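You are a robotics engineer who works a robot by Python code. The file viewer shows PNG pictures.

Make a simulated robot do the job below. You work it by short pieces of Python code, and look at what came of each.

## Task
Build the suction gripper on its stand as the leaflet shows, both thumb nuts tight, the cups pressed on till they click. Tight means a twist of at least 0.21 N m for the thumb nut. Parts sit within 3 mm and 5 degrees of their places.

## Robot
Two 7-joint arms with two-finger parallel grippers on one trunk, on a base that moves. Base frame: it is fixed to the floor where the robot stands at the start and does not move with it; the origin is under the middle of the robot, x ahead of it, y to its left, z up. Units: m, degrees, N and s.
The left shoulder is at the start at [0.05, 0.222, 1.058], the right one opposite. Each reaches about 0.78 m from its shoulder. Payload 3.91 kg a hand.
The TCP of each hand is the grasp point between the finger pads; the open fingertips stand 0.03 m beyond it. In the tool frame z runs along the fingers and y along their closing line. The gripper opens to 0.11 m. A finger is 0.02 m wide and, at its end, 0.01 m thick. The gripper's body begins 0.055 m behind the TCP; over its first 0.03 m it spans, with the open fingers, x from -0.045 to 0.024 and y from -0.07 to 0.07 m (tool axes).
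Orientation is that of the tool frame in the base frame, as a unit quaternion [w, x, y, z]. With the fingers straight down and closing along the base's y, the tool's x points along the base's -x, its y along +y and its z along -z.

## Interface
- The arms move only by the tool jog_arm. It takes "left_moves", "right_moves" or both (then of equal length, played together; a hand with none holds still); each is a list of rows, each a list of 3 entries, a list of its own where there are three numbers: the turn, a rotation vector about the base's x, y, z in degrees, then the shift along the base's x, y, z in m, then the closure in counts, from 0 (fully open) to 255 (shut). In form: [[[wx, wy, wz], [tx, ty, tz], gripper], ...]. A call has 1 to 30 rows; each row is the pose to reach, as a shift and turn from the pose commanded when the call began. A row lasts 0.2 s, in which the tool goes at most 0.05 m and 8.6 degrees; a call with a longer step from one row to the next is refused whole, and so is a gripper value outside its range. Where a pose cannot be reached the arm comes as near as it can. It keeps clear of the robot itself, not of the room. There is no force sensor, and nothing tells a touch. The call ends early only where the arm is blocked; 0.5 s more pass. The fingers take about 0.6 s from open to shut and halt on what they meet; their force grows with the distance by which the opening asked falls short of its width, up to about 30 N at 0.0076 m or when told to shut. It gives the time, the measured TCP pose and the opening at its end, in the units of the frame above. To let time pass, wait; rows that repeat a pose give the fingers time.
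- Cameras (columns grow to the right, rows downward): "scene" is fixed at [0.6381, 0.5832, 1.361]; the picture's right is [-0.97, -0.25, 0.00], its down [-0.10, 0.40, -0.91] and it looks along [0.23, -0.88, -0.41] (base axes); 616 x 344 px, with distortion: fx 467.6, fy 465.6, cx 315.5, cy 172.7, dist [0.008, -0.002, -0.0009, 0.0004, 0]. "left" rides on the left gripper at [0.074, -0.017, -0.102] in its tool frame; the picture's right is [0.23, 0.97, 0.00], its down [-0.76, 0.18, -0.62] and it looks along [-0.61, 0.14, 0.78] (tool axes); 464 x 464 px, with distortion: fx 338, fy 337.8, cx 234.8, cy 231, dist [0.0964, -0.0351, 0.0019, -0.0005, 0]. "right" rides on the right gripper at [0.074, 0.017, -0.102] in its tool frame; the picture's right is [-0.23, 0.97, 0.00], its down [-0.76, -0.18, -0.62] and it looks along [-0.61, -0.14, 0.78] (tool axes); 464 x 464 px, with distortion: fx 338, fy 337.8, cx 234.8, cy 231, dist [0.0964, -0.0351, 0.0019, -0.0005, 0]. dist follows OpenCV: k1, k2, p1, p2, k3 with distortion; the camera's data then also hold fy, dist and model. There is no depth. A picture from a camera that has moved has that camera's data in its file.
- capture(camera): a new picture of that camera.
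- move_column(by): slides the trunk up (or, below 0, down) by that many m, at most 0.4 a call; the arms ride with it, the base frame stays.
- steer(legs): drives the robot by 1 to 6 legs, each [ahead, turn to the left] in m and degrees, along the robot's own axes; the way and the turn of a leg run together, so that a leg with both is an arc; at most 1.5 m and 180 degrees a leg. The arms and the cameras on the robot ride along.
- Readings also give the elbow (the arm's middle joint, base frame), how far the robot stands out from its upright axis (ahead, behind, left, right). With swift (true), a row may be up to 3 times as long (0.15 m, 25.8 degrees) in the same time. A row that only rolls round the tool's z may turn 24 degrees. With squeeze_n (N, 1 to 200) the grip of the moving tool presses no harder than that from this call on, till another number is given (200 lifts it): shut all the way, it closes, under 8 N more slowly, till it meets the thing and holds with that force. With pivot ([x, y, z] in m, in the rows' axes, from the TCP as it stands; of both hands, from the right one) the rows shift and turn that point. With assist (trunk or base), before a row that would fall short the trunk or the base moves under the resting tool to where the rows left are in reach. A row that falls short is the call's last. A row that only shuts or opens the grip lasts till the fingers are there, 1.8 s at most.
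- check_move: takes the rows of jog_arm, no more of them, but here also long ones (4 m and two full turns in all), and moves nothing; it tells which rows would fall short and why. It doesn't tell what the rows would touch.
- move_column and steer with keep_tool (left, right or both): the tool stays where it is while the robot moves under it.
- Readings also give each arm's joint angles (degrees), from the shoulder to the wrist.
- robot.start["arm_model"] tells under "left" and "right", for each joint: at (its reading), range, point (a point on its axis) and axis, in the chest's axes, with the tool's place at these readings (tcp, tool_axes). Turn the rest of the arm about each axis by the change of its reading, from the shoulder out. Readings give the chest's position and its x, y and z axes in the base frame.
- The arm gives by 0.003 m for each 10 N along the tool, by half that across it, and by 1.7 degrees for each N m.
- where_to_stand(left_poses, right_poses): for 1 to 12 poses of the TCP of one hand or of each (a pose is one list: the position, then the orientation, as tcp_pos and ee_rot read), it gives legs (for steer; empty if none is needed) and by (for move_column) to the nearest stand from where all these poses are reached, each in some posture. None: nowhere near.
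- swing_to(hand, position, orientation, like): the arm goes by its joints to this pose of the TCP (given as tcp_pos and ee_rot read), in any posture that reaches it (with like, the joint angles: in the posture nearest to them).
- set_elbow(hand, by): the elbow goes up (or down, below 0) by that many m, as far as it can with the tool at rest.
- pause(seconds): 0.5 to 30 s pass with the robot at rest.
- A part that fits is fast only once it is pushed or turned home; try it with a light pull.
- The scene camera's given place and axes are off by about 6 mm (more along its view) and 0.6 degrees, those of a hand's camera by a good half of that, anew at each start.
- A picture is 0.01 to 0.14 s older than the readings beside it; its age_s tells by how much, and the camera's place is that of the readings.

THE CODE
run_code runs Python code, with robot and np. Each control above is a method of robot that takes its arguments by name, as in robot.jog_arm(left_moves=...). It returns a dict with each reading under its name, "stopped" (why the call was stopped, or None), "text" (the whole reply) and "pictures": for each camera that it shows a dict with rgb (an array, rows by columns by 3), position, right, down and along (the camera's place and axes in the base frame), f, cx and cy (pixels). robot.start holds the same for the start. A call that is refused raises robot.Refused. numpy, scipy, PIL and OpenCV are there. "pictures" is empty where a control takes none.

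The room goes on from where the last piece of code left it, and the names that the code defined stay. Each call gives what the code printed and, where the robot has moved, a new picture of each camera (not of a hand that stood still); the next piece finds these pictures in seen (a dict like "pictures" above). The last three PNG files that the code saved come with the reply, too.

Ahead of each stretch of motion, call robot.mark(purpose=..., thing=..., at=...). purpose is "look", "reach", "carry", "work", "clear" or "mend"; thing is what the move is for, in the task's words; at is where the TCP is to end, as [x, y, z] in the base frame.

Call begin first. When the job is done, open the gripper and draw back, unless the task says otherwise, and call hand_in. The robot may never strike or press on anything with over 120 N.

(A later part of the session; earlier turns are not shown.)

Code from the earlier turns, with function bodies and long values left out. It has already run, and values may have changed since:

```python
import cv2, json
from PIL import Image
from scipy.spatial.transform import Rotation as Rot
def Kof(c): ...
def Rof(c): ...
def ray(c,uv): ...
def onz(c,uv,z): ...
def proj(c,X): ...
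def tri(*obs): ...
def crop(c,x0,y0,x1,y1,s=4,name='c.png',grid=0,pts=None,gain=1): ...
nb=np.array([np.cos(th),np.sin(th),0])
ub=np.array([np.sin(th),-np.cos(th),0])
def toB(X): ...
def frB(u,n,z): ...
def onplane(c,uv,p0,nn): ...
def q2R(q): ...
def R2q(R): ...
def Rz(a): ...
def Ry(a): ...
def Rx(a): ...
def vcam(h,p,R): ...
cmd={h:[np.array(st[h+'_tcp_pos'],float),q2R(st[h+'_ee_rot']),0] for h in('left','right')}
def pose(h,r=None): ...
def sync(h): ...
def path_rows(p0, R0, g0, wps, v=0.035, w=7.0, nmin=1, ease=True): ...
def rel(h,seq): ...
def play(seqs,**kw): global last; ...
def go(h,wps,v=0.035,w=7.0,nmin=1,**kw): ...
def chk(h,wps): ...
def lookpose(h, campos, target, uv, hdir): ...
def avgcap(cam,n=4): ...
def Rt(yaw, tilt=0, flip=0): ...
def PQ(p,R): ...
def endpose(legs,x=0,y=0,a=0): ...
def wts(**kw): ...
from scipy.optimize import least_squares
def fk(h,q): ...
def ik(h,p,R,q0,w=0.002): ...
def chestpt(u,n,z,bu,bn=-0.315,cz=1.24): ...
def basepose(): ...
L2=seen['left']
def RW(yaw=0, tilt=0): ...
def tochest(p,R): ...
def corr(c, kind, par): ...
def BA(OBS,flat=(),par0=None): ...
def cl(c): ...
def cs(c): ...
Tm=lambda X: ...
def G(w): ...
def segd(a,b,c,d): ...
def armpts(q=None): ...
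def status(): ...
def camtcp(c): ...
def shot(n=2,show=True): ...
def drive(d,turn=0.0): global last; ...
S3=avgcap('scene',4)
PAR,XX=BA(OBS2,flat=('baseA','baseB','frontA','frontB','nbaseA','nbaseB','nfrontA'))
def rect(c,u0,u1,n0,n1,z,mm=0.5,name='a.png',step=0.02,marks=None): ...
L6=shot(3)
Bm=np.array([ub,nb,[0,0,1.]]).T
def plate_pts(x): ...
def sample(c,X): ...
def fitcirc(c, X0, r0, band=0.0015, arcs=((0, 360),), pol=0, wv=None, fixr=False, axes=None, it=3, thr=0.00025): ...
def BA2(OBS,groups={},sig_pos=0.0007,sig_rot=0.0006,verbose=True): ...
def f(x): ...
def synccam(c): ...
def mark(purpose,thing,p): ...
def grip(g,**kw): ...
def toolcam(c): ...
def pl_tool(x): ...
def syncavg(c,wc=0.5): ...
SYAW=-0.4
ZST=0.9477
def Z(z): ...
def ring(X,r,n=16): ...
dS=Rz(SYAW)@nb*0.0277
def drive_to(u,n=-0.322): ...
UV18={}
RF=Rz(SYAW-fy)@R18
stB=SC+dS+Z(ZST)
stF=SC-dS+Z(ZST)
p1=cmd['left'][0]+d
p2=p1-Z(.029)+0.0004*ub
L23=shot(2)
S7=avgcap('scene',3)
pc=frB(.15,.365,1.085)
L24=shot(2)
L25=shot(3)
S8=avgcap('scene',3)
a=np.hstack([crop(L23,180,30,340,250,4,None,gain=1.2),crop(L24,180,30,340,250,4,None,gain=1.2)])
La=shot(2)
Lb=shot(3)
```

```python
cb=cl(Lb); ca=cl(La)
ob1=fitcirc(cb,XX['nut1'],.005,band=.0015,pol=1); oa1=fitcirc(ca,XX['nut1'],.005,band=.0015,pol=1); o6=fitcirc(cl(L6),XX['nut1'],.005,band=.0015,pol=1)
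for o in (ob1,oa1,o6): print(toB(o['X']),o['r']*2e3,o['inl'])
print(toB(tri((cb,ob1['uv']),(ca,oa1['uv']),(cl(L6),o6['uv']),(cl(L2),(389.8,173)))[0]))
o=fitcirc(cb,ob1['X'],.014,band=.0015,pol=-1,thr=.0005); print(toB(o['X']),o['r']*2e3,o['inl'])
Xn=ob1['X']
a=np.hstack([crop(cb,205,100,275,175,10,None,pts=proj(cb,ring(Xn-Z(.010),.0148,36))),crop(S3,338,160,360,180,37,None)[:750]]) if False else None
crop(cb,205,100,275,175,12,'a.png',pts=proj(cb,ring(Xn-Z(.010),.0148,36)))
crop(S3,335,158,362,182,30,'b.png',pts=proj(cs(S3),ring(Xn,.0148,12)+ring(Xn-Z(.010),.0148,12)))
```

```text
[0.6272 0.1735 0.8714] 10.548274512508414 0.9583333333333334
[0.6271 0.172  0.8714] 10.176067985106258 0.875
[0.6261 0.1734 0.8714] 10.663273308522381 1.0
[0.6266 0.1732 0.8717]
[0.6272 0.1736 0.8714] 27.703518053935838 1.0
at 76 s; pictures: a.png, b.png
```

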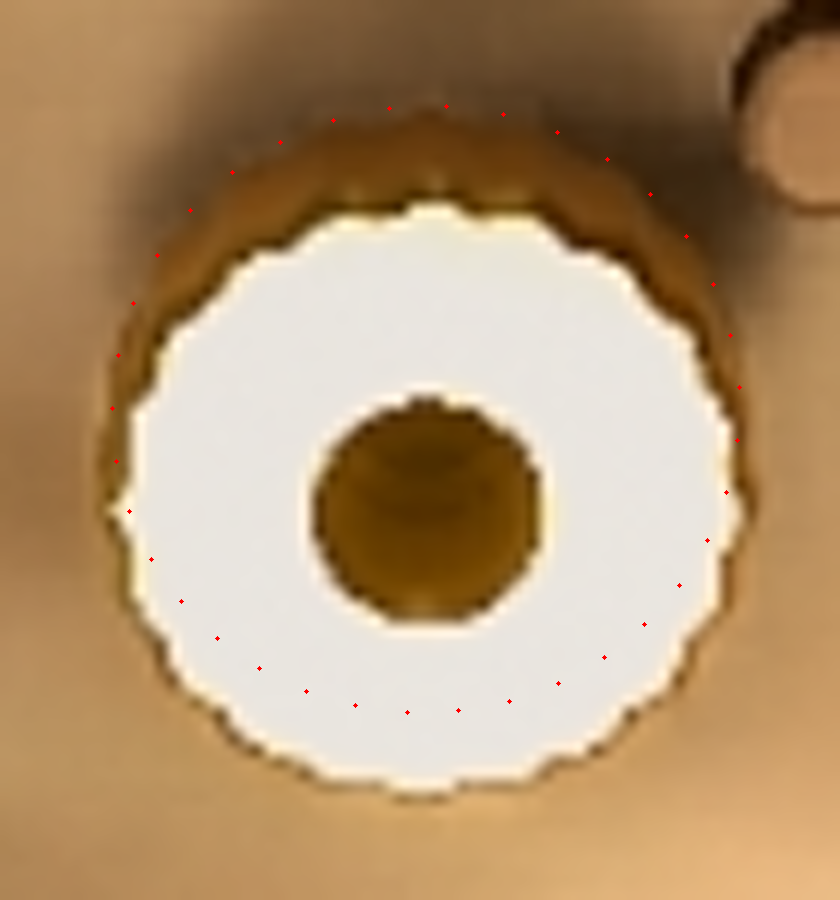

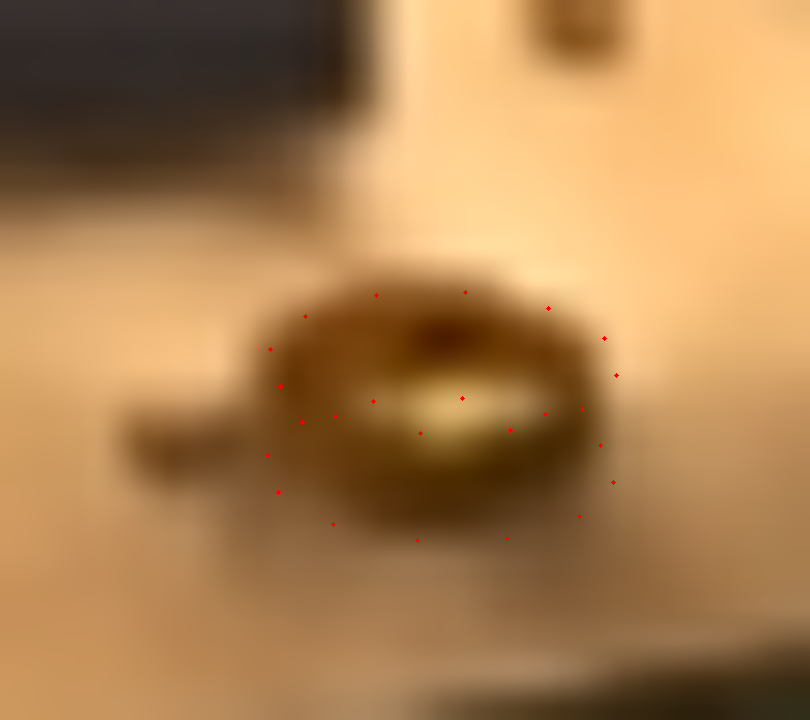

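```python
synccam(Lb)
pg=Xn.copy(); pg[2]=0.8905
r=go('left',[(pg,RW(0),G(.040))],v=0.02)
Lc=shot(2); cc=cl(Lc); o=fitcirc(cc,Xn,.0052,band=.002,pol=1); p,R=camtcp(Lc); print('nut in tool',R.T@(o['X']-p)*1e3,o['r']*2e3,o['inl'])
crop(Lc,170,110,320,250,7,'a.png',grid=20,pts=o['pts'])
```

```text
left tcp [ 0.829  -0.488   0.8885] err mm [-1.8562 -0.7108 -2.    ] rot err [ 0.01  0.36 -0.26] open 0.0402 J [-25.0, 122.9, -62.9, 120.8, -55.2, -2.0, 69.1]
cam-tcp minus reading mm [ 0.4769 -1.0117 -0.3573] minus cmd [-2.0094  0.3976 -1.6441] rot vs cmd [-0.1   0.17 -0.33]
nut in tool [ 1.7158  0.3951 17.4637] 10.847739972771826 0.4722222222222222
at 77 s; pictures: scene, left, a.png
```

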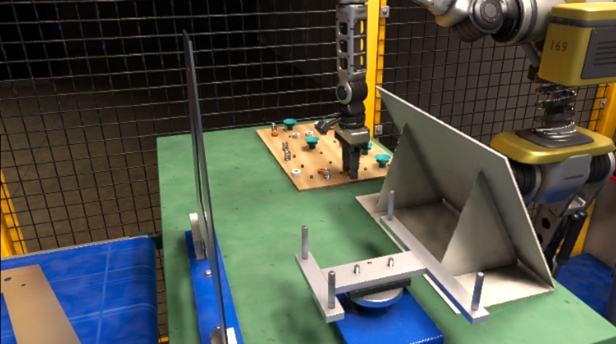

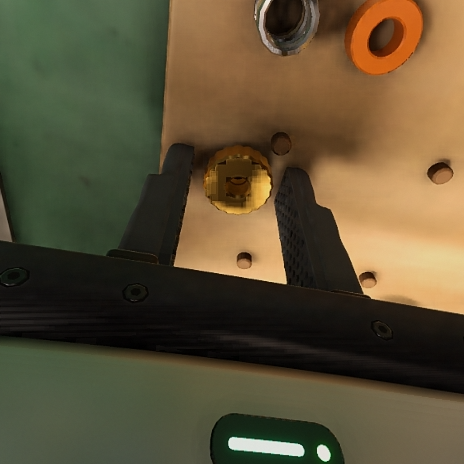

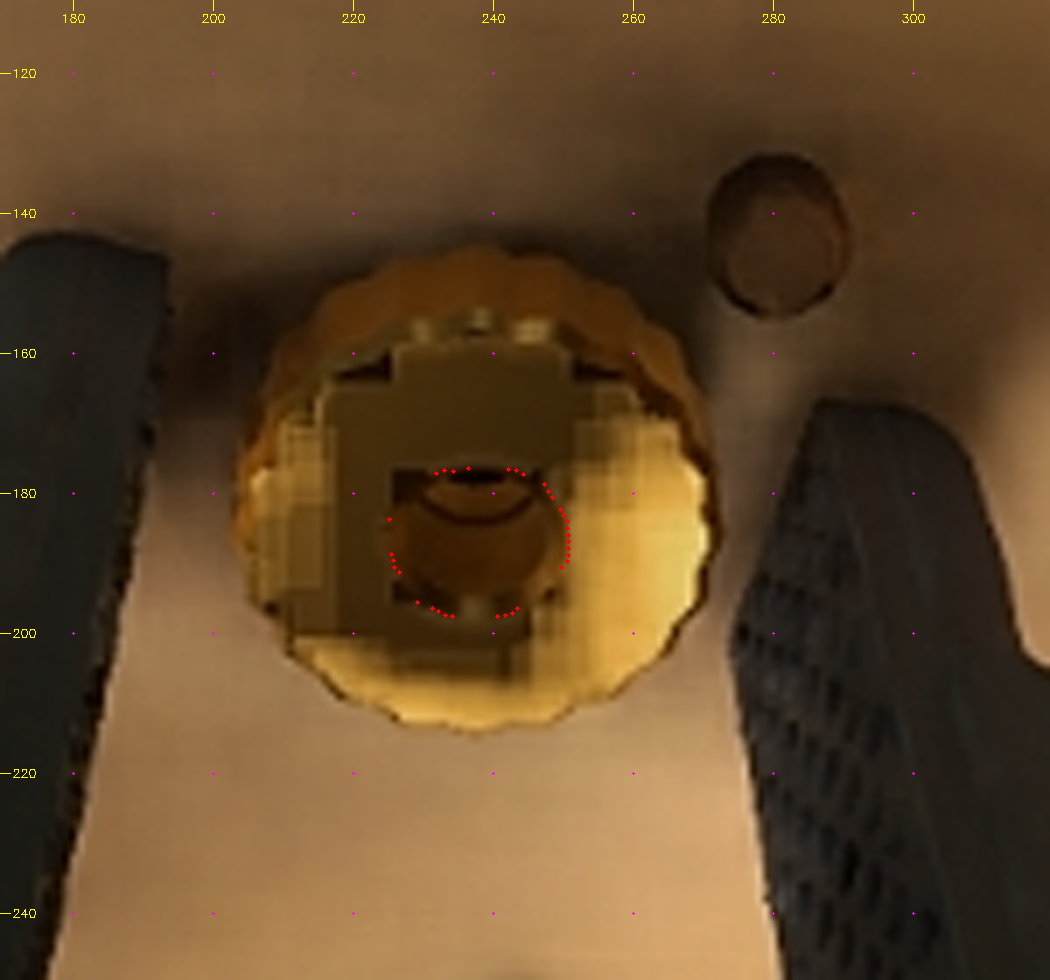

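```python
pg=cmd['left'][0]+R@np.array([0.0015,0.0003,-0.001])
r=play({'left':[(pg,RW(0),G(.040)),(pg,RW(0),255)]})
Ld=shot(2)
mark('carry','thumb nut',stF+Z(.03))
if 0.025<r['left_opening']<0.032:
    r=go('left',[(pg+Z(.05),RW(0),255),(frB(.66,.31,1.07),RW(0),255)],v=0.045)
Le=shot(3); status()
tc=toolcam(Le)
def tring(X,r,n=24): return [np.array(X)+r*np.array([np.cos(a),np.sin(a),0]) for a in np.linspace(0,2*np.pi,n,endpoint=False)]
pts=proj(tc,tring([0,0,.0185],.0139)+tring([0,0,.0285],.0148)+tring([0,0,.0185],.0052))
a=np.hstack([crop(Ld,180,125,300,235,7,None,pts=pts),crop(Le,180,125,300,235,7,None,pts=pts)]); Image.fromarray(a).save('a.png')
```

```text
left tcp [ 0.831  -0.4872  0.8909] err mm [-1.279  -0.482  -0.5947] rot err [ 0.01  0.36 -0.26] open 0.0291 J [-23.4, 122.9, -63.7, 120.7, -55.5, -1.0, 68.9]
cam-tcp minus reading mm [ 1.4084 -0.3201 -0.014 ] minus cmd [-0.2755  0.5567 -0.5847] rot vs cmd [-0.07  0.15 -0.32]
left tcp [ 0.9605 -0.4401  1.0703] err mm [-2.283  -0.8358  0.3   ] rot err [-0.13  0.44 -0.37] open 0.0291 J [19.5, 133.6, -71.1, 95.4, -41.9, 53.6, 43.2]
cam-tcp minus reading mm [ 1.9086 -0.6574  0.2593] minus cmd [-1.0469  0.7583  0.0295] rot vs cmd [-0.21  0.25 -0.31]
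base [ 0.5118 -0.3242  1.2383] 0.08 tcp [0.6594 0.3076 1.0703] elbow [0.5033 0.1265 1.421 ] leaflet dist: upper 0.263 fore 0.238 hand 0.204
at 80 s; pictures: scene, left, a.png
```

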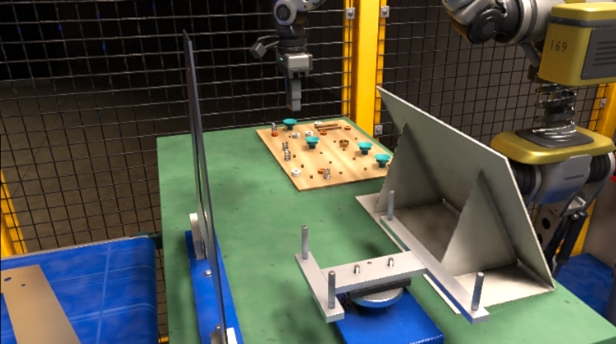

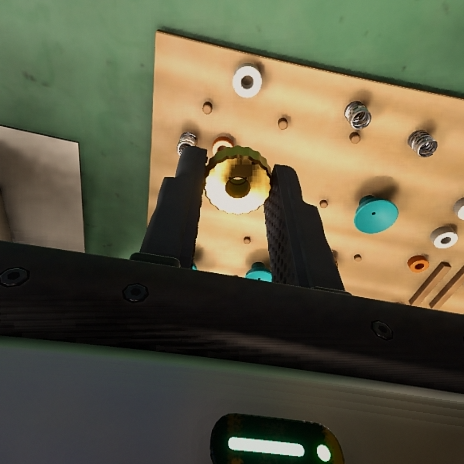

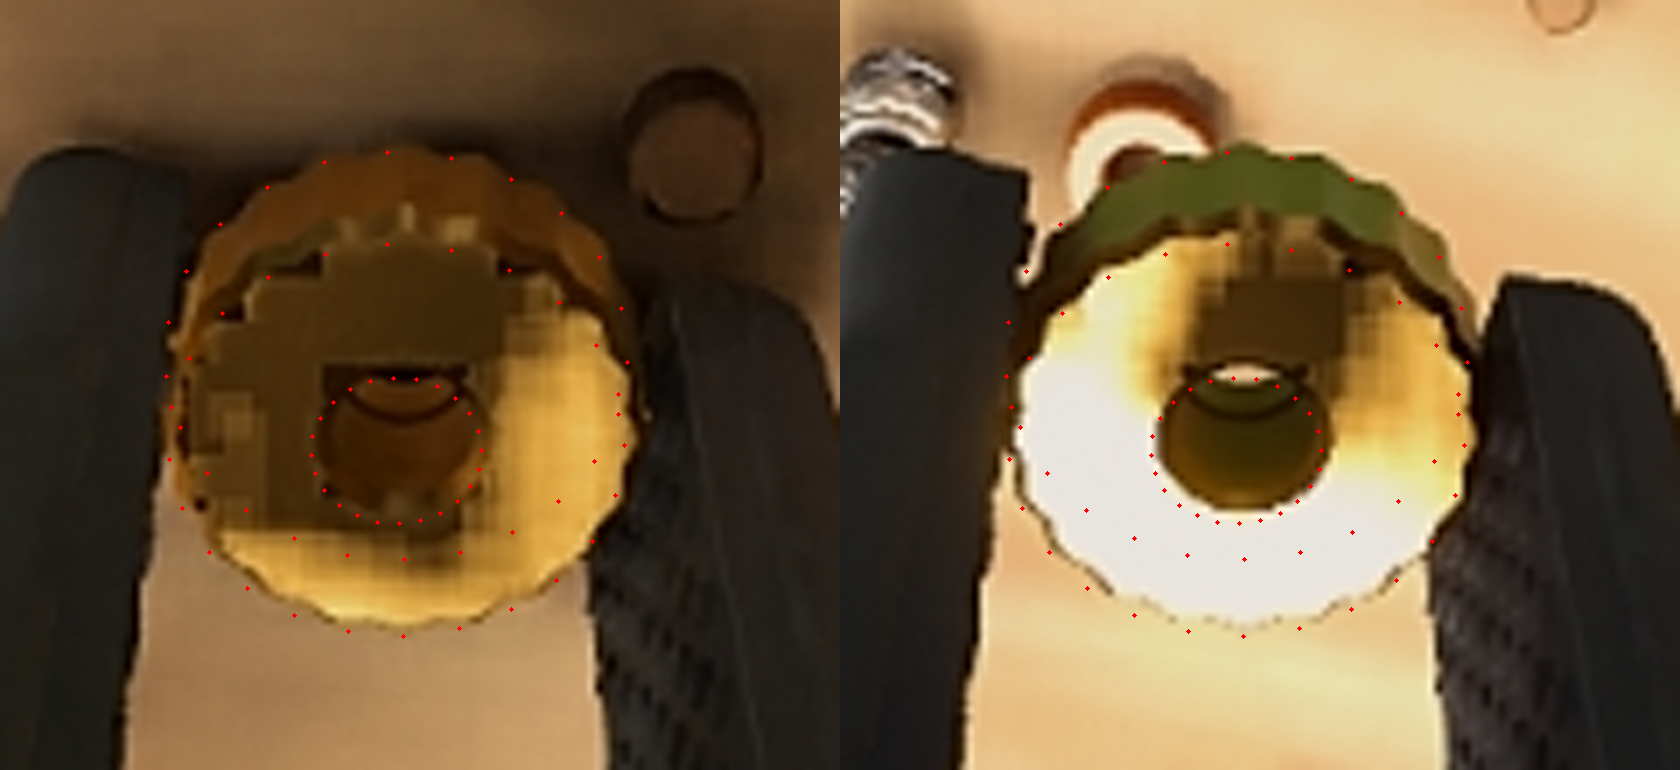

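```python
TX=(np.array([0,1.,0]),np.array([1.,0,0]))
o=fitcirc(toolcam(Le),[0.0006,0.0003,0.0194],.0052,band=.001,pol=1,axes=TX,arcs=((150,390),),fixr=False); print(o['X']*1e3,o['r']*2e3,o['inl'])
tN=o['X'].copy(); NH=0.016
drive_to(0.0)
Lf=shot(2); syncavg(Lf)
SC=frB(.1486,.3340,0); stB=SC+dS+Z(ZST); stF=SC-dS+Z(ZST); PIN=SC+0.0149*(Rz(SYAW)@ub)+Z(0.9355)
crop(Lf,150,0,330,200,5,'b.png',pts=proj(cl(Lf),[stB,stF,PIN]))
RN=RW(112)
ph=stF+Z(0.004+NH)-RN@tN
r=go('left',[(ph+Z(.02),RW(90),255),(ph,RN,255)],v=0.03,w=8)
Lg=shot(3); Sg=avgcap('scene',3); status(); print(r['text'])
crop(Lg,80,0,420,300,4,'a.png',grid=20,pts=proj(cl(Lg),[stB,stF,PIN]))
p,R=camtcp(Lg)
crop(Sg,340,215,430,290,12,'c.png',pts=proj(cs(Sg),[stF,stB,p+R@tN,p+R@tN-Z(NH)]),gain=1.2)
```

```text
[ 0.561   0.4399 19.4   ] 10.779671830000417 1.0
carried cmd minus reading mm [ 1.4403 -1.5346 -0.9576]
base [ 0.0024 -0.3247  1.2387] -0.09 tcp [0.1504 0.3086 1.0714] elbow [-0.0048  0.126   1.4214] leaflet dist: upper 0.276 fore 0.206 hand 0.142
cam-tcp minus reading mm [ 0.3062 -0.6389  0.3111] minus cmd [-1.533   2.2359  0.644 ] rot vs cmd [-0.21  0.19 -0.29]
left tcp [ 0.6768 -0.0165  0.9862] err mm [-0.744  -1.1242 -0.9   ] rot err [-0.26  0.32  0.06] open 0.0291 J [-11.6, 129.1, -69.7, 95.2, -7.6, 33.6, 131.1]
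cam-tcp minus reading mm [1.3042 1.9553 0.0118] minus cmd [-0.7111  1.226  -0.9127] rot vs cmd [-0.02  0.1  -0.01]
base [ 0.0024 -0.3247  1.2387] -0.09 tcp [0.1496 0.3049 0.9862] elbow [0.0948 0.1401 1.4069] leaflet dist: upper 0.259 fore 0.151 hand 0.139
time_s: 86.6
left_tcp_pos: [0.6768, -0.0165, 0.9862]
left_ee_rot: [-0.002, 0.296, 0.955, -0.003]
left_opening: 0.0291
left_joint angles: [-11.6, 129.1, -69.7, 95.2, -7.6, 33.6, 131.1]
left_elbow: [0.5096, -0.0612, 1.4077]
right_tcp_pos: [-0.1924, -0.6048, 1.1403]
right_ee_rot: [0.001, 0.144, 0.99, 0.001]
right_opening: 0.1102
right_joint angles: [145.1, -11.9, 99.6, 138.7, 45.4, 56.3, 32.2]
right_elbow: [0.0414, -0.5263, 1.4778]
left joints allow a turn about the tool's z of: [340.0, -90.0]
trunk travel left (down, up): [-0.48, 0.003]
robot x, y, heading: [0.0719, -0.2391, -56.5]
stands out: [0.293, 0.293, 0.692, 0.481]
chest position: [0.0705, -0.2412, 1.2387]
chest axes: [[0.5506, -0.8348, -0.0001], [0.8348, 0.5506, -0.0001], [0.0001, 0.0, 1.0]]
at 87 s; pictures: scene, right, left, b.png, a.png, c.png
```

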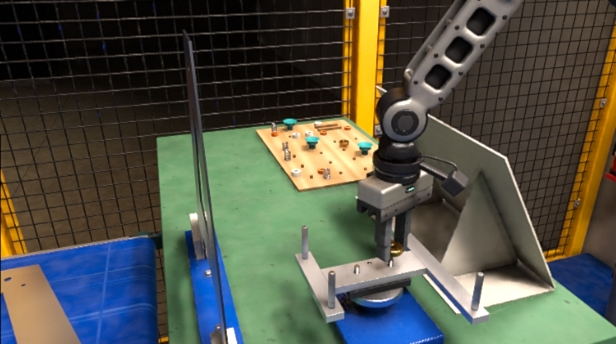

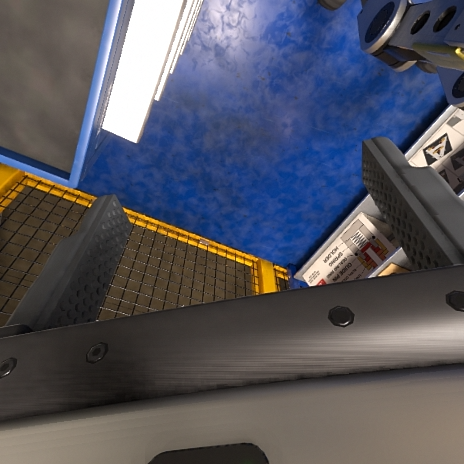

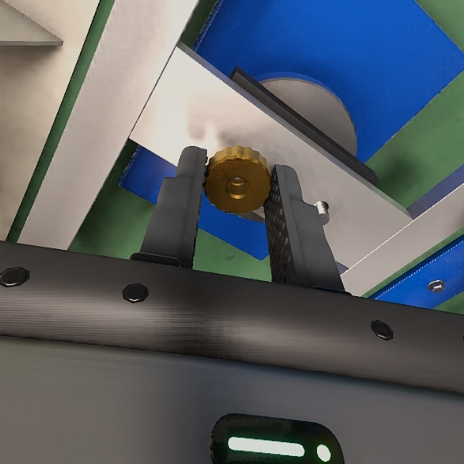

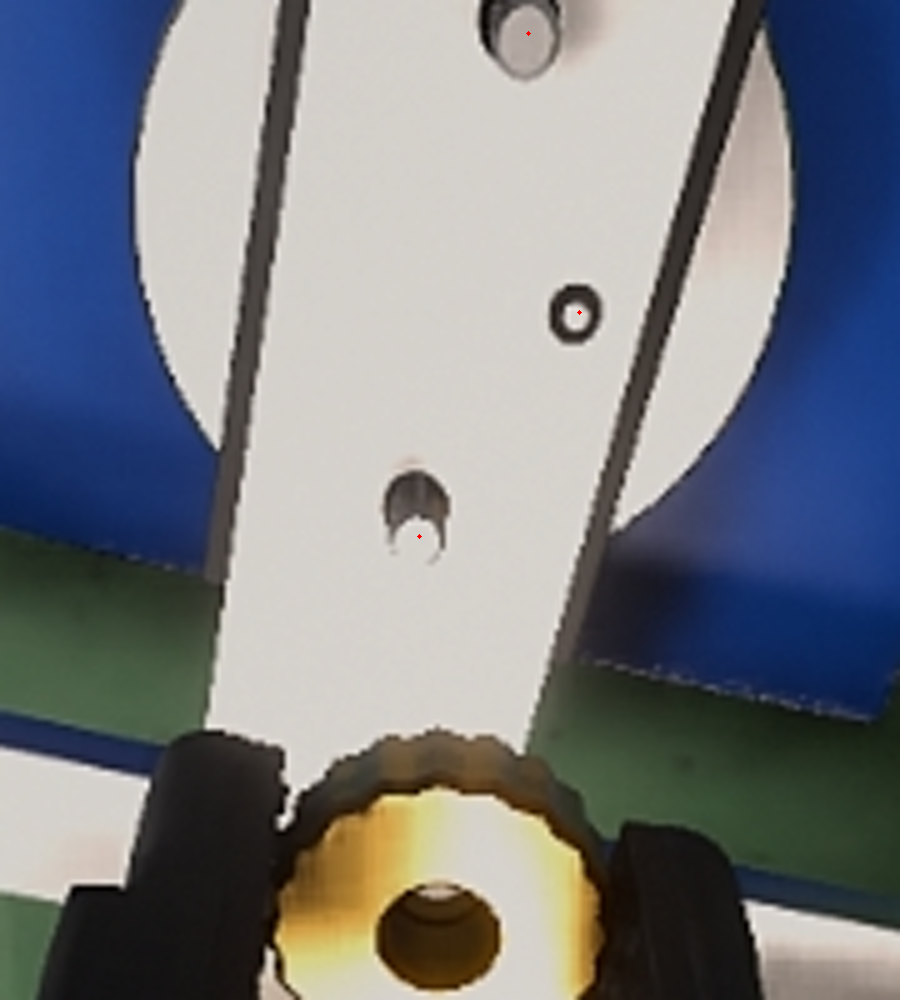

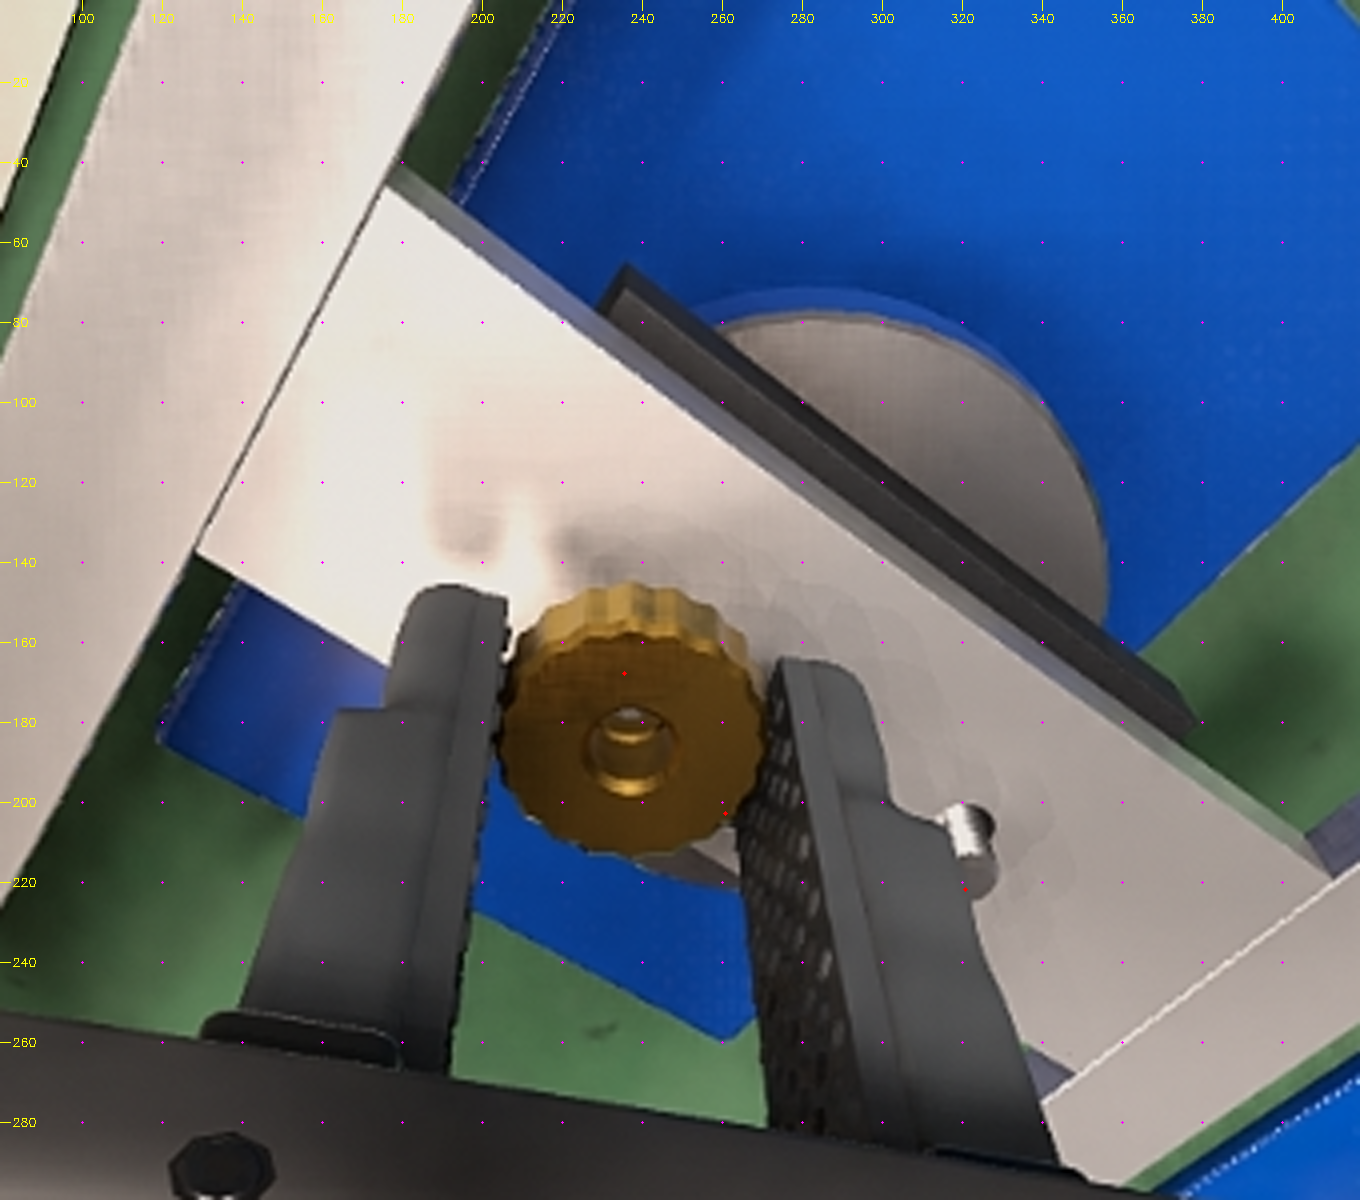

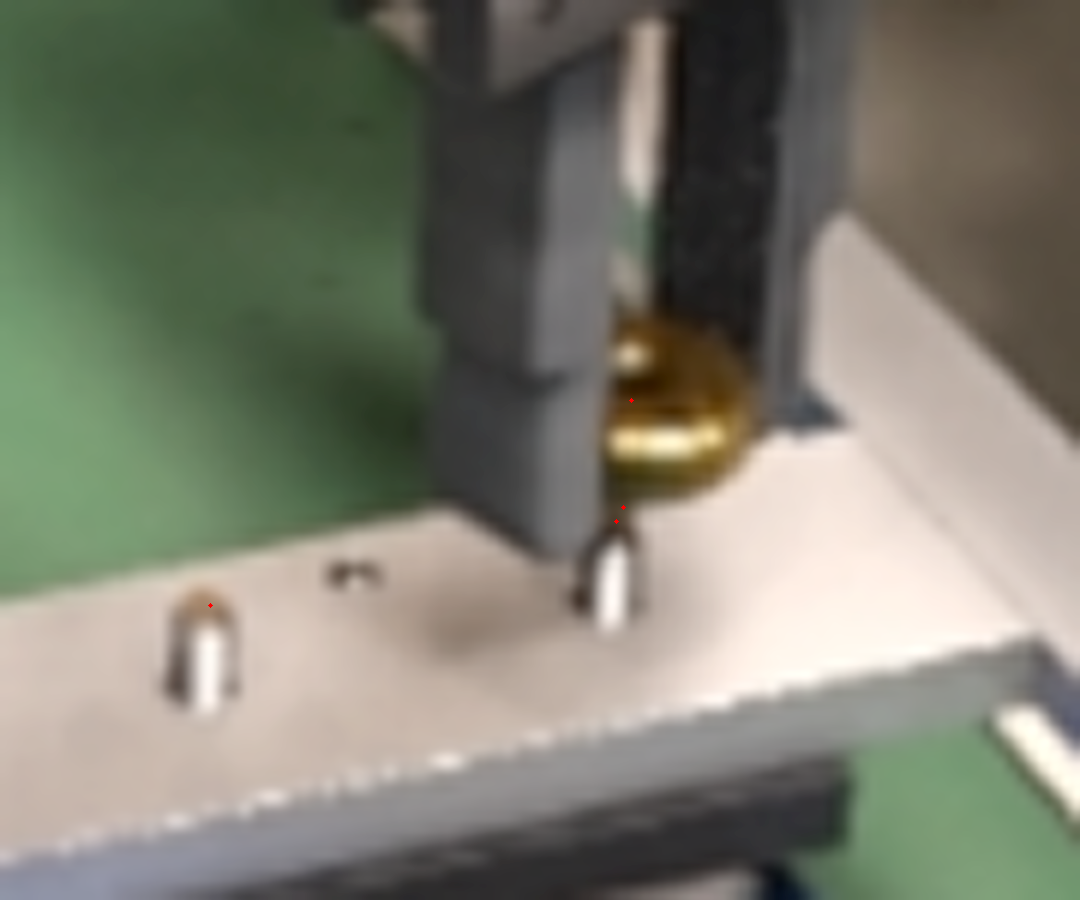

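```python
ZFR=0.9355
c25=cl(L25)
sB=fitcirc(c25,onz(c25,(234,100.5),ZST),.003,band=.0007,pol=-1,arcs=((0,180),),fixr=True)['X']; sF=fitcirc(c25,onz(c25,(218.5,170.3),ZST),.003,band=.0007,pol=-1,arcs=((10,170),),fixr=True)['X']
pn=fitcirc(c25,onz(c25,(244,134.8),ZFR),.0035,band=.0007,pol=1)['X']
mid=(sB+sF)/2; print(toB(sB),toB(sF),toB(pn))
cor={k:onz(c25,uv,ZFR) for k,uv in dict(BL=(213.7,4),BR=(286.7,24.9),FL=(182.5,203.6),FR=(233.6,213.6),eFL=(45,177.5),eBR=(360.5,43.5)).items()}
for k in cor: print(k,Bm.T@(cor[k]-mid)*1e3)
for k,uv,su in (('pBR',(377.5,32.8),(304.3,227)),('pFL',(34.8,234.5),(480.3,273.5))):
    X,e=tri((c25,uv),(cs(S8),su)); print(k,toB(X),e,Bm.T@(onz(c25,uv,0.9885)-mid)*1e3)
def loc(c,pairs,sp=0.0015,sr=0.0007):
    def cam(x):
        d=dict(c); d['position']=c['position']+x[:3]; M=Rot.from_rotvec(x[3:]).as_matrix()@Rof(c); d['right'],d['down'],d['along']=M.T; return d
    X=np.array([a for a,b in pairs]); U=np.array([b for a,b in pairs])
    s=least_squares(lambda x:np.r_[((proj(cam(x),X)-U)/0.5).ravel(),x[:3]/sp,x[3:]/sr],np.zeros(6),x_scale=1e-3)
    print('loc shift',Bm.T@s.x[:3]*1e3,np.degrees(s.x[3:]),'res',(s.fun[:-6]*.5).round(1)); return cam(s.x)
cg=loc(cl(Lg),[(cor['FL'],(175.8,45.5)),(cor['FR'],(128.3,137.4)),(cor['BL'],(412.5,218.7)),(cor['BR'],(339.5,275.7))])
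def tool_of(cc):
    # tool pose from a corrected camera
    tcam=toolcam(L25); R=Rof(cc)@Rof(tcam).T; return cc['position']-R@tcam['position'],R
p,R=tool_of(cg); d=sF-(p+R@(tN+Z(NH))); print('stud minus nut bottom',Bm.T@d*1e3, proj(cg,sB))
```

```text
[0.1485 0.3618 0.9477] [0.1482 0.3063 0.9477] [0.1626 0.3342 0.9355]
BL [-23.8938  76.6077 -12.2   ]
BR [ 23.384   76.4206 -12.2   ]
FL [-24.3779 -75.9095 -12.2   ]
FR [ 23.4621 -76.334  -12.2   ]
eFL [-139.6062  -75.8641  -12.2   ]
eBR [ 73.7779  76.8407 -12.2   ]
pBR [0.2085 0.4236 0.9912] [0.0003, 0.0003] [61.0923 89.0916 40.8   ]
pFL [0.0236 0.2464 0.9927] [0.0, 0.0] [-126.9903  -91.8157   40.8   ]
loc shift [-0.167  -0.5685  0.8641] [-0.0269  0.0662  0.1914] res [-1.8  2.1 -2.4  1.3 -1.6  2.   7.9 -7.4]
stud minus nut bottom [ 1.5318  0.4979 -3.8823] [[320.9226 221.7515]]
at 87 s; pictures: none, as the robot has not moved
```

```python
cg=loc(cl(Lg),[(cor['FL'],(175.8,45.5)),(cor['FR'],(128.3,137.4)),(cor['BL'],(412.5,218.7))])
p,R=tool_of(cg); d=sF-(p+R@(tN+Z(NH))); print('stud minus nut bottom',Bm.T@d*1e3, proj(cg,sB))
a=np.hstack([crop(cg,305,190,345,235,18,None,pts=proj(cg,ring(sB,.003)+ring(sB-Z(.0122),.0046))),crop(cg,218,160,258,205,18,None,gain=1.3,pts=proj(cg,ring(sF,.003)))]); Image.fromarray(a).save('a.png')
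```

```text
loc shift [ 0.6501 -0.946   1.535 ] [-0.0034  0.0007  0.0043] res [ 0.1  0.3 -0.4 -0.1  0.2 -0.2]
stud minus nut bottom [ 0.5299  0.9134 -4.6233] [[322.7868 219.7448]]
at 87 s; pictures: a.png
```

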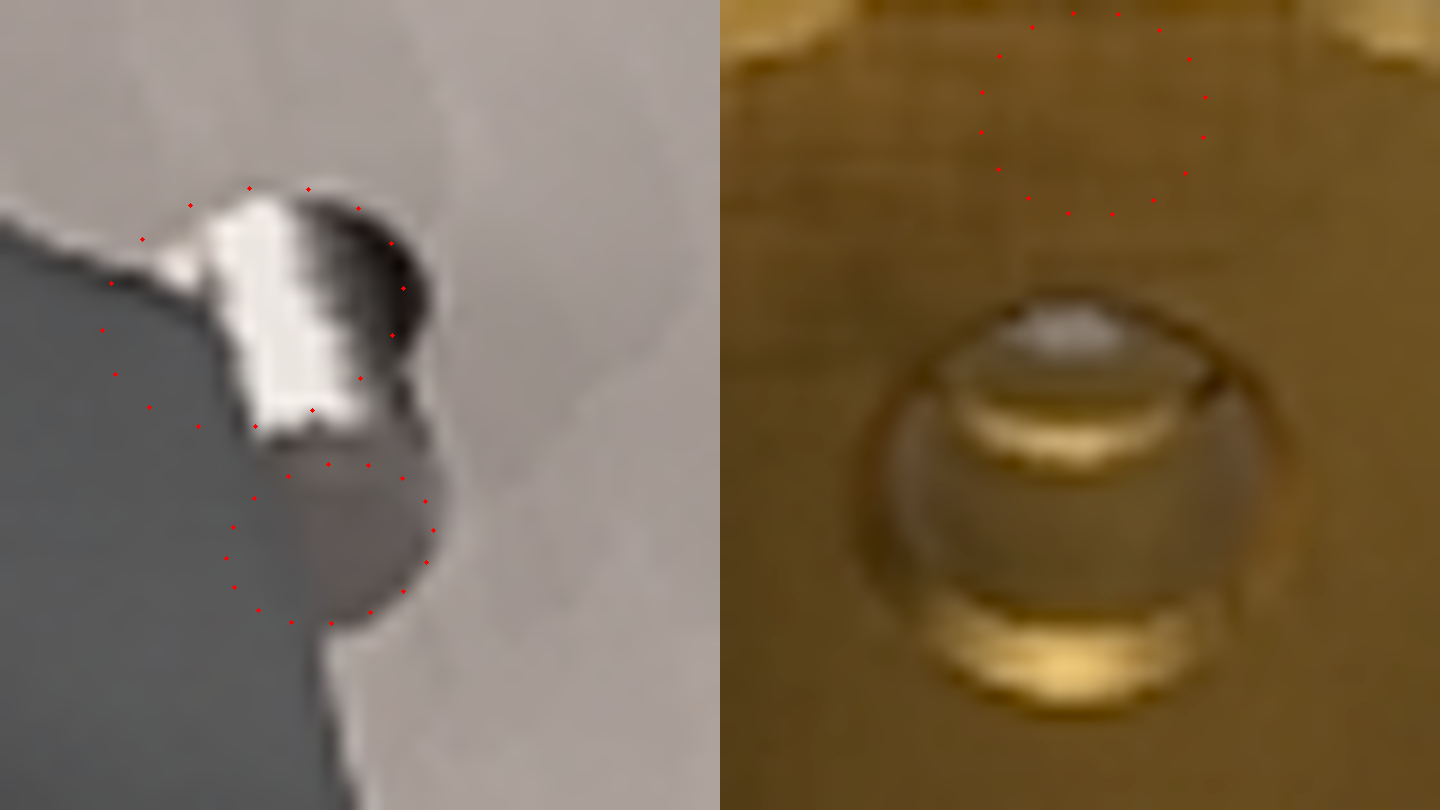

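```python
def zinfo(c,pairs=None):
    p,R=camtcp(c); p2,_=pose('left'); print('z cmd %.4f cam %.4f read %.4f'%(cmd['left'][0][2],p[2],p2[2]))
p1=cmd['left'][0]+np.r_[d[:2],0]; ztrue=p[2]-cmd['left'][0][2]; print('true minus cmd z',ztrue)
mark('work','thumb nut',p1-Z(.015))
r=go('left',[(p1-Z(.002),RN,255),(p1-Z(.0088),RN,255)],v=0.003)
Lh=shot(3); zinfo(Lh)
a=np.hstack([crop(Lg,110,30,430,290,2.8,None,grid=20),crop(Lh,110,30,430,290,2.8,None,grid=20)]); Image.fromarray(a).save('a.png')
a=np.hstack([crop(Lg,195,135,280,220,9,None,gain=1.3),crop(Lh,195,135,280,220,9,None,gain=1.3)]); Image.fromarray(a).save('b.png')
```

```text
true minus cmd z 0.0006231952057966783
left tcp [ 0.6782 -0.0158  0.9773] err mm [-0.3983 -0.4864 -1.    ] rot err [-0.18  0.18 -0.05] open 0.0291 J [-12.3, 127.8, -69.2, 94.6, -7.7, 32.8, 131.1]
cam-tcp minus reading mm [ 0.4997  1.5569 -0.739 ] minus cmd [ 0.0732  1.0803 -0.2632] rot vs cmd [-0.06  0.08 -0.02]
z cmd 0.9783 cam 0.9780 read 0.9773
at 88 s; pictures: scene, left, a.png, b.png
```

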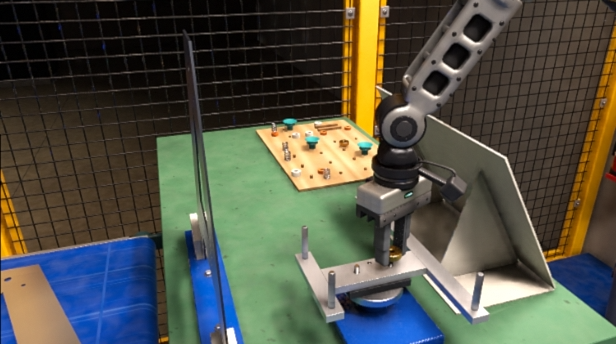

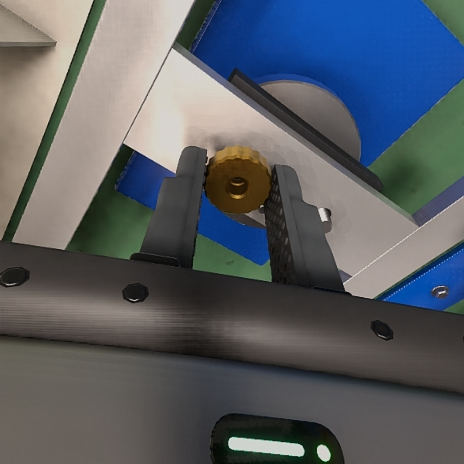

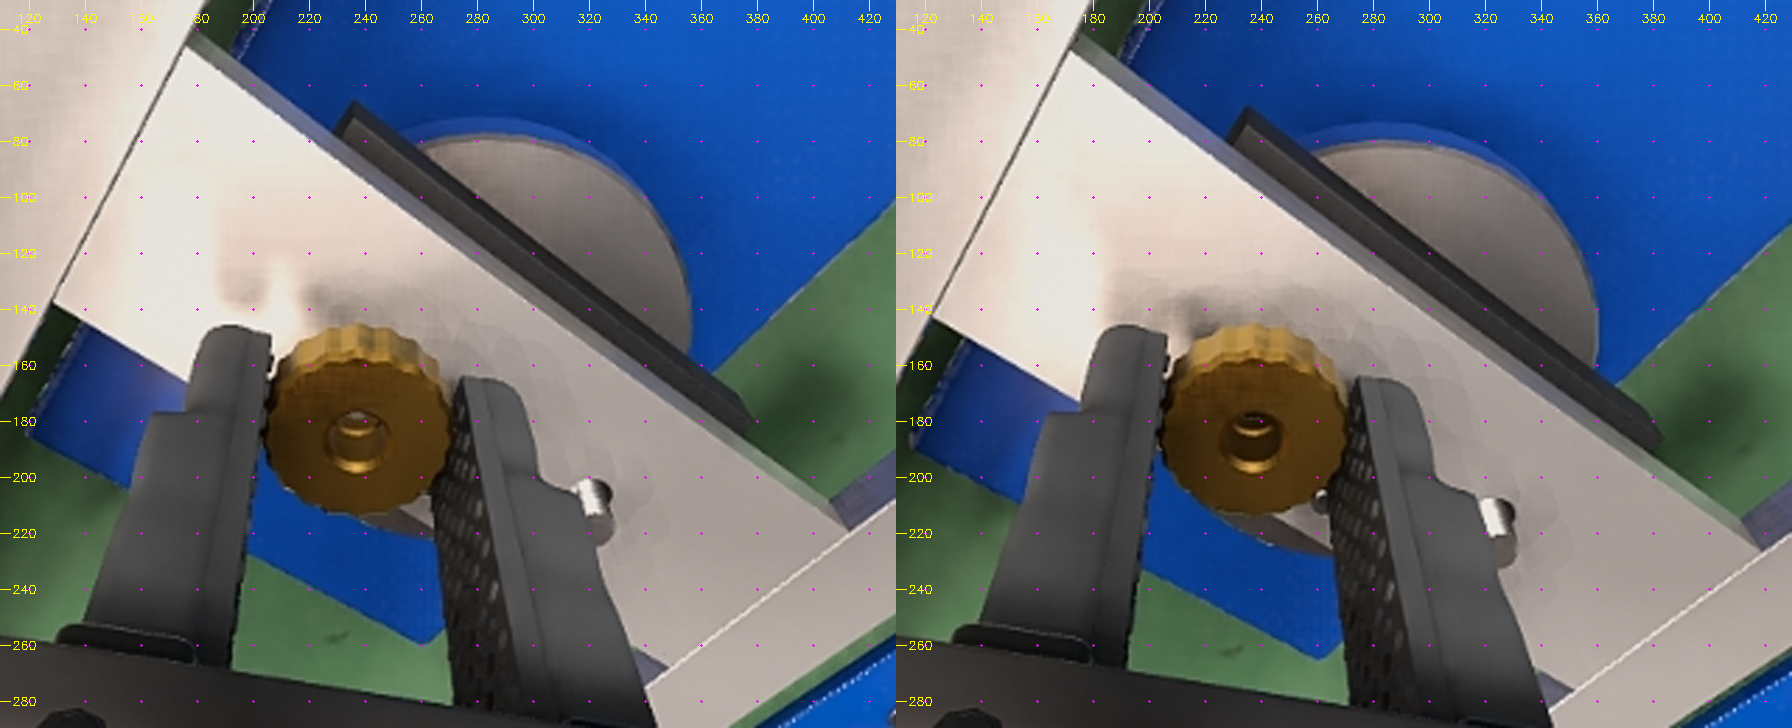

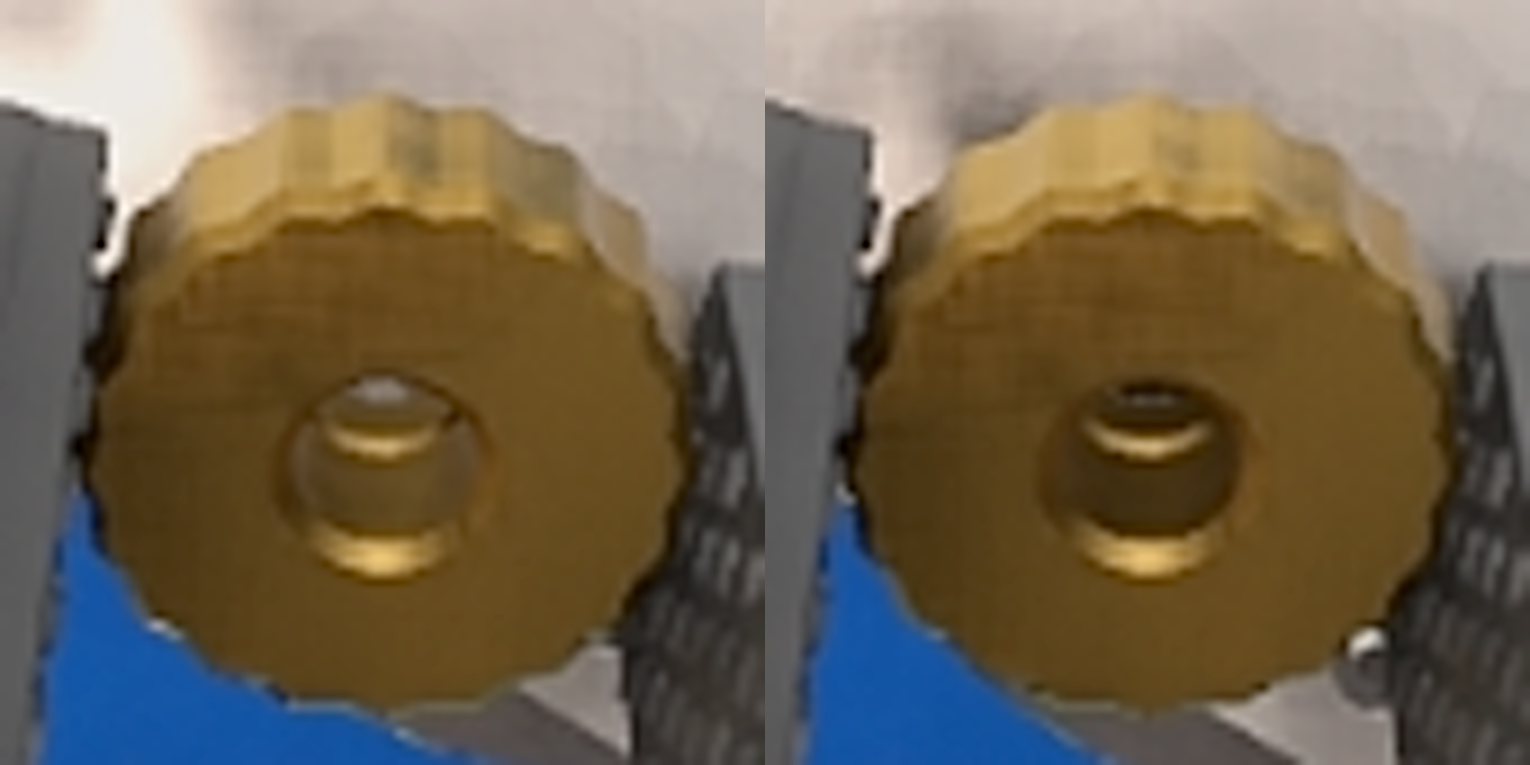

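```python
def subcorner(c,uv,w=4):
    g=cv2.cvtColor(c['rgb'],cv2.COLOR_RGB2GRAY); p=np.array([[uv]],np.float32)
    cv2.cornerSubPix(g,p,(w,w),(-1,-1),(3,30,0.01)); return p.ravel()
def track(c0,c1,uv0,uv1,w=9):
    a=cv2.cvtColor(c0['rgb'],cv2.COLOR_RGB2GRAY); b=cv2.cvtColor(c1['rgb'],cv2.COLOR_RGB2GRAY)
    p,st_,_=cv2.calcOpticalFlowPyrLK(a,b,np.array(uv0,np.float32).reshape(-1,1,2),np.array(uv1,np.float32).reshape(-1,1,2),winSize=(2*w+1,2*w+1),maxLevel=1,flags=cv2.OPTFLOW_USE_INITIAL_FLOW,criteria=(3,50,0.001))
    return p.reshape(-1,2)
K3=[cor['FL'],cor['FR'],cor['BL']]; UVg=[(175.8,45.5),(128.3,137.4),(412.5,218.7)]
def locg(c):
    cc=cl(c); uv=track(Lg,c,UVg,proj(cc,K3),5); cg_=loc(cc,list(zip(K3,uv)),sp=0.003); p,R=tool_of(cg_)
    print('true tcp',toB(p),'minus cmd',Bm.T@(p-cmd['left'][0])*1e3,'stud-nut',Bm.T@(sF-(p+R@(tN+Z(NH))))*1e3); return cg_
_=locg(Lh)
r=go('left',[(p1-Z(.013),RN,255)],v=0.002)
Li=shot(3); zinfo(Li); _=locg(Li)
a=np.hstack([crop(Lh,195,135,280,220,9,None,gain=1.3),crop(Li,195,135,280,220,9,None,gain=1.3)]); Image.fromarray(a).save('b.png')
```

```text
loc shift [ 0.1308 -1.5045  1.6227] [-0.0021  0.0022  0.0054] res [ 0.1  0.3 -0.3 -0.1  0.2 -0.2]
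true tcp [0.1489 0.3062 0.9797] minus cmd [-0.7327 -0.8467  1.3578] stud-nut [-0.0578 -0.015   3.4426]
left tcp [ 0.679  -0.0158  0.9747] err mm [ 0.4017 -0.4864  0.6   ] rot err [-0.18  0.18 -0.05] open 0.0291 J [-12.8, 127.1, -68.8, 94.2, -7.8, 32.5, 131.3]
cam-tcp minus reading mm [-1.0613  0.8587  0.5797] minus cmd [ 1.7621 -0.3811  0.0185] rot vs cmd [-0.02  0.08 -0.04]
z cmd 0.9741 cam 0.9741 read 0.9747
loc shift [-1.4585 -1.6495  1.178 ] [-0.0079  0.0076  0.0182] res [ 0.2  0.2 -0.5  0.3  0.3 -0.7]
true tcp [0.1494 0.3066 0.9753] minus cmd [-0.1777 -0.39    1.1908] stud-nut [-0.5946 -0.4799  7.8092]
at 89 s; pictures: scene, left, b.png
```

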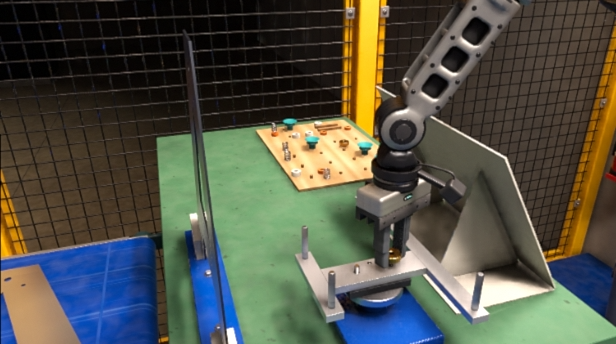

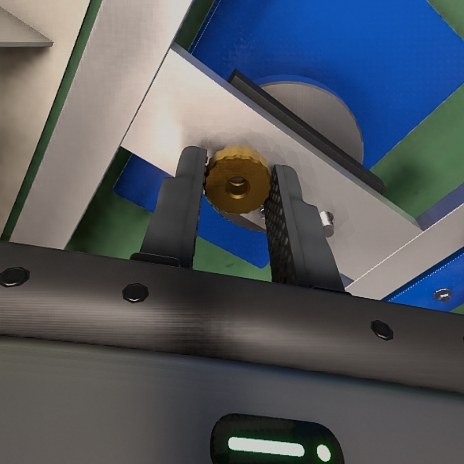

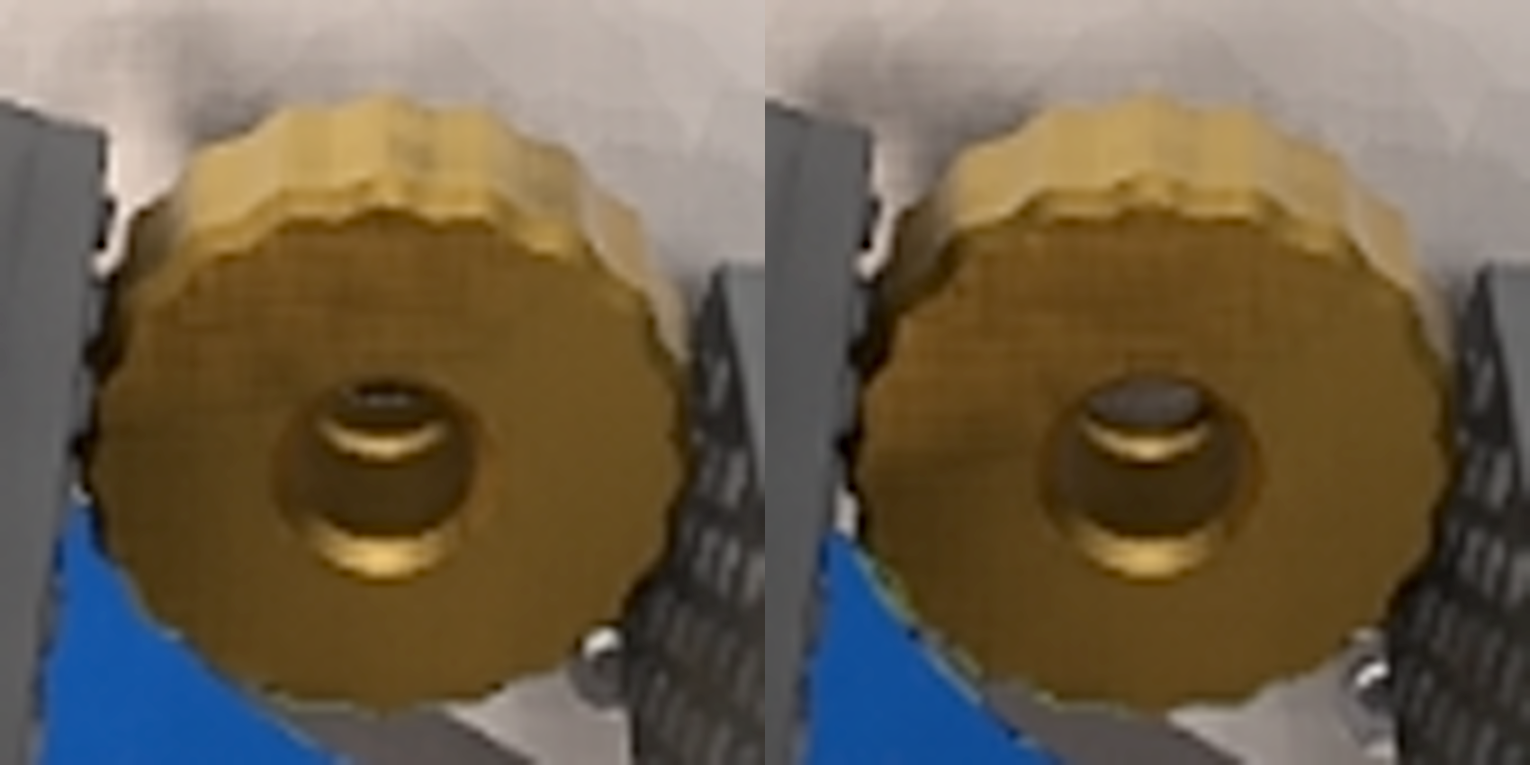

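```python
r=go('left',[(p1-Z(.017)-0.0003*ub-0.0002*nb,RN,255)],v=0.002)
Lj=shot(3); zinfo(Lj); _=locg(Lj)
a=np.hstack([crop(Li,195,135,280,220,9,None,gain=1.3),crop(Lj,195,135,280,220,9,None,gain=1.3)]); Image.fromarray(a).save('b.png')
Sj=avgcap('scene',3); crop(Sj,360,235,420,285,16,'c.png',gain=1.2)
```

```text
left tcp [ 0.6784 -0.0149  0.9719] err mm [0.1341 0.2738 1.8   ] rot err [-0.11  0.03 -0.05] open 0.0291 J [-12.9, 126.8, -68.7, 94.2, -7.8, 32.1, 131.2]
cam-tcp minus reading mm [-1.4766  0.6832  0.1153] minus cmd [1.7382 0.0018 1.6842] rot vs cmd [-0.02  0.02  0.05]
z cmd 0.9701 cam 0.9718 read 0.9719
loc shift [-0.4429 -1.8057  1.8987] [-0.     0.    -0.005] res [ 0.3  0.2 -0.4 -0.3  0.1 -0. ]
true tcp [0.1498 0.3065 0.9737] minus cmd [ 0.5188 -0.3608  3.5829] stud-nut [-1.006  -0.3448  9.4172]
at 90 s; pictures: scene, b.png, c.png
```

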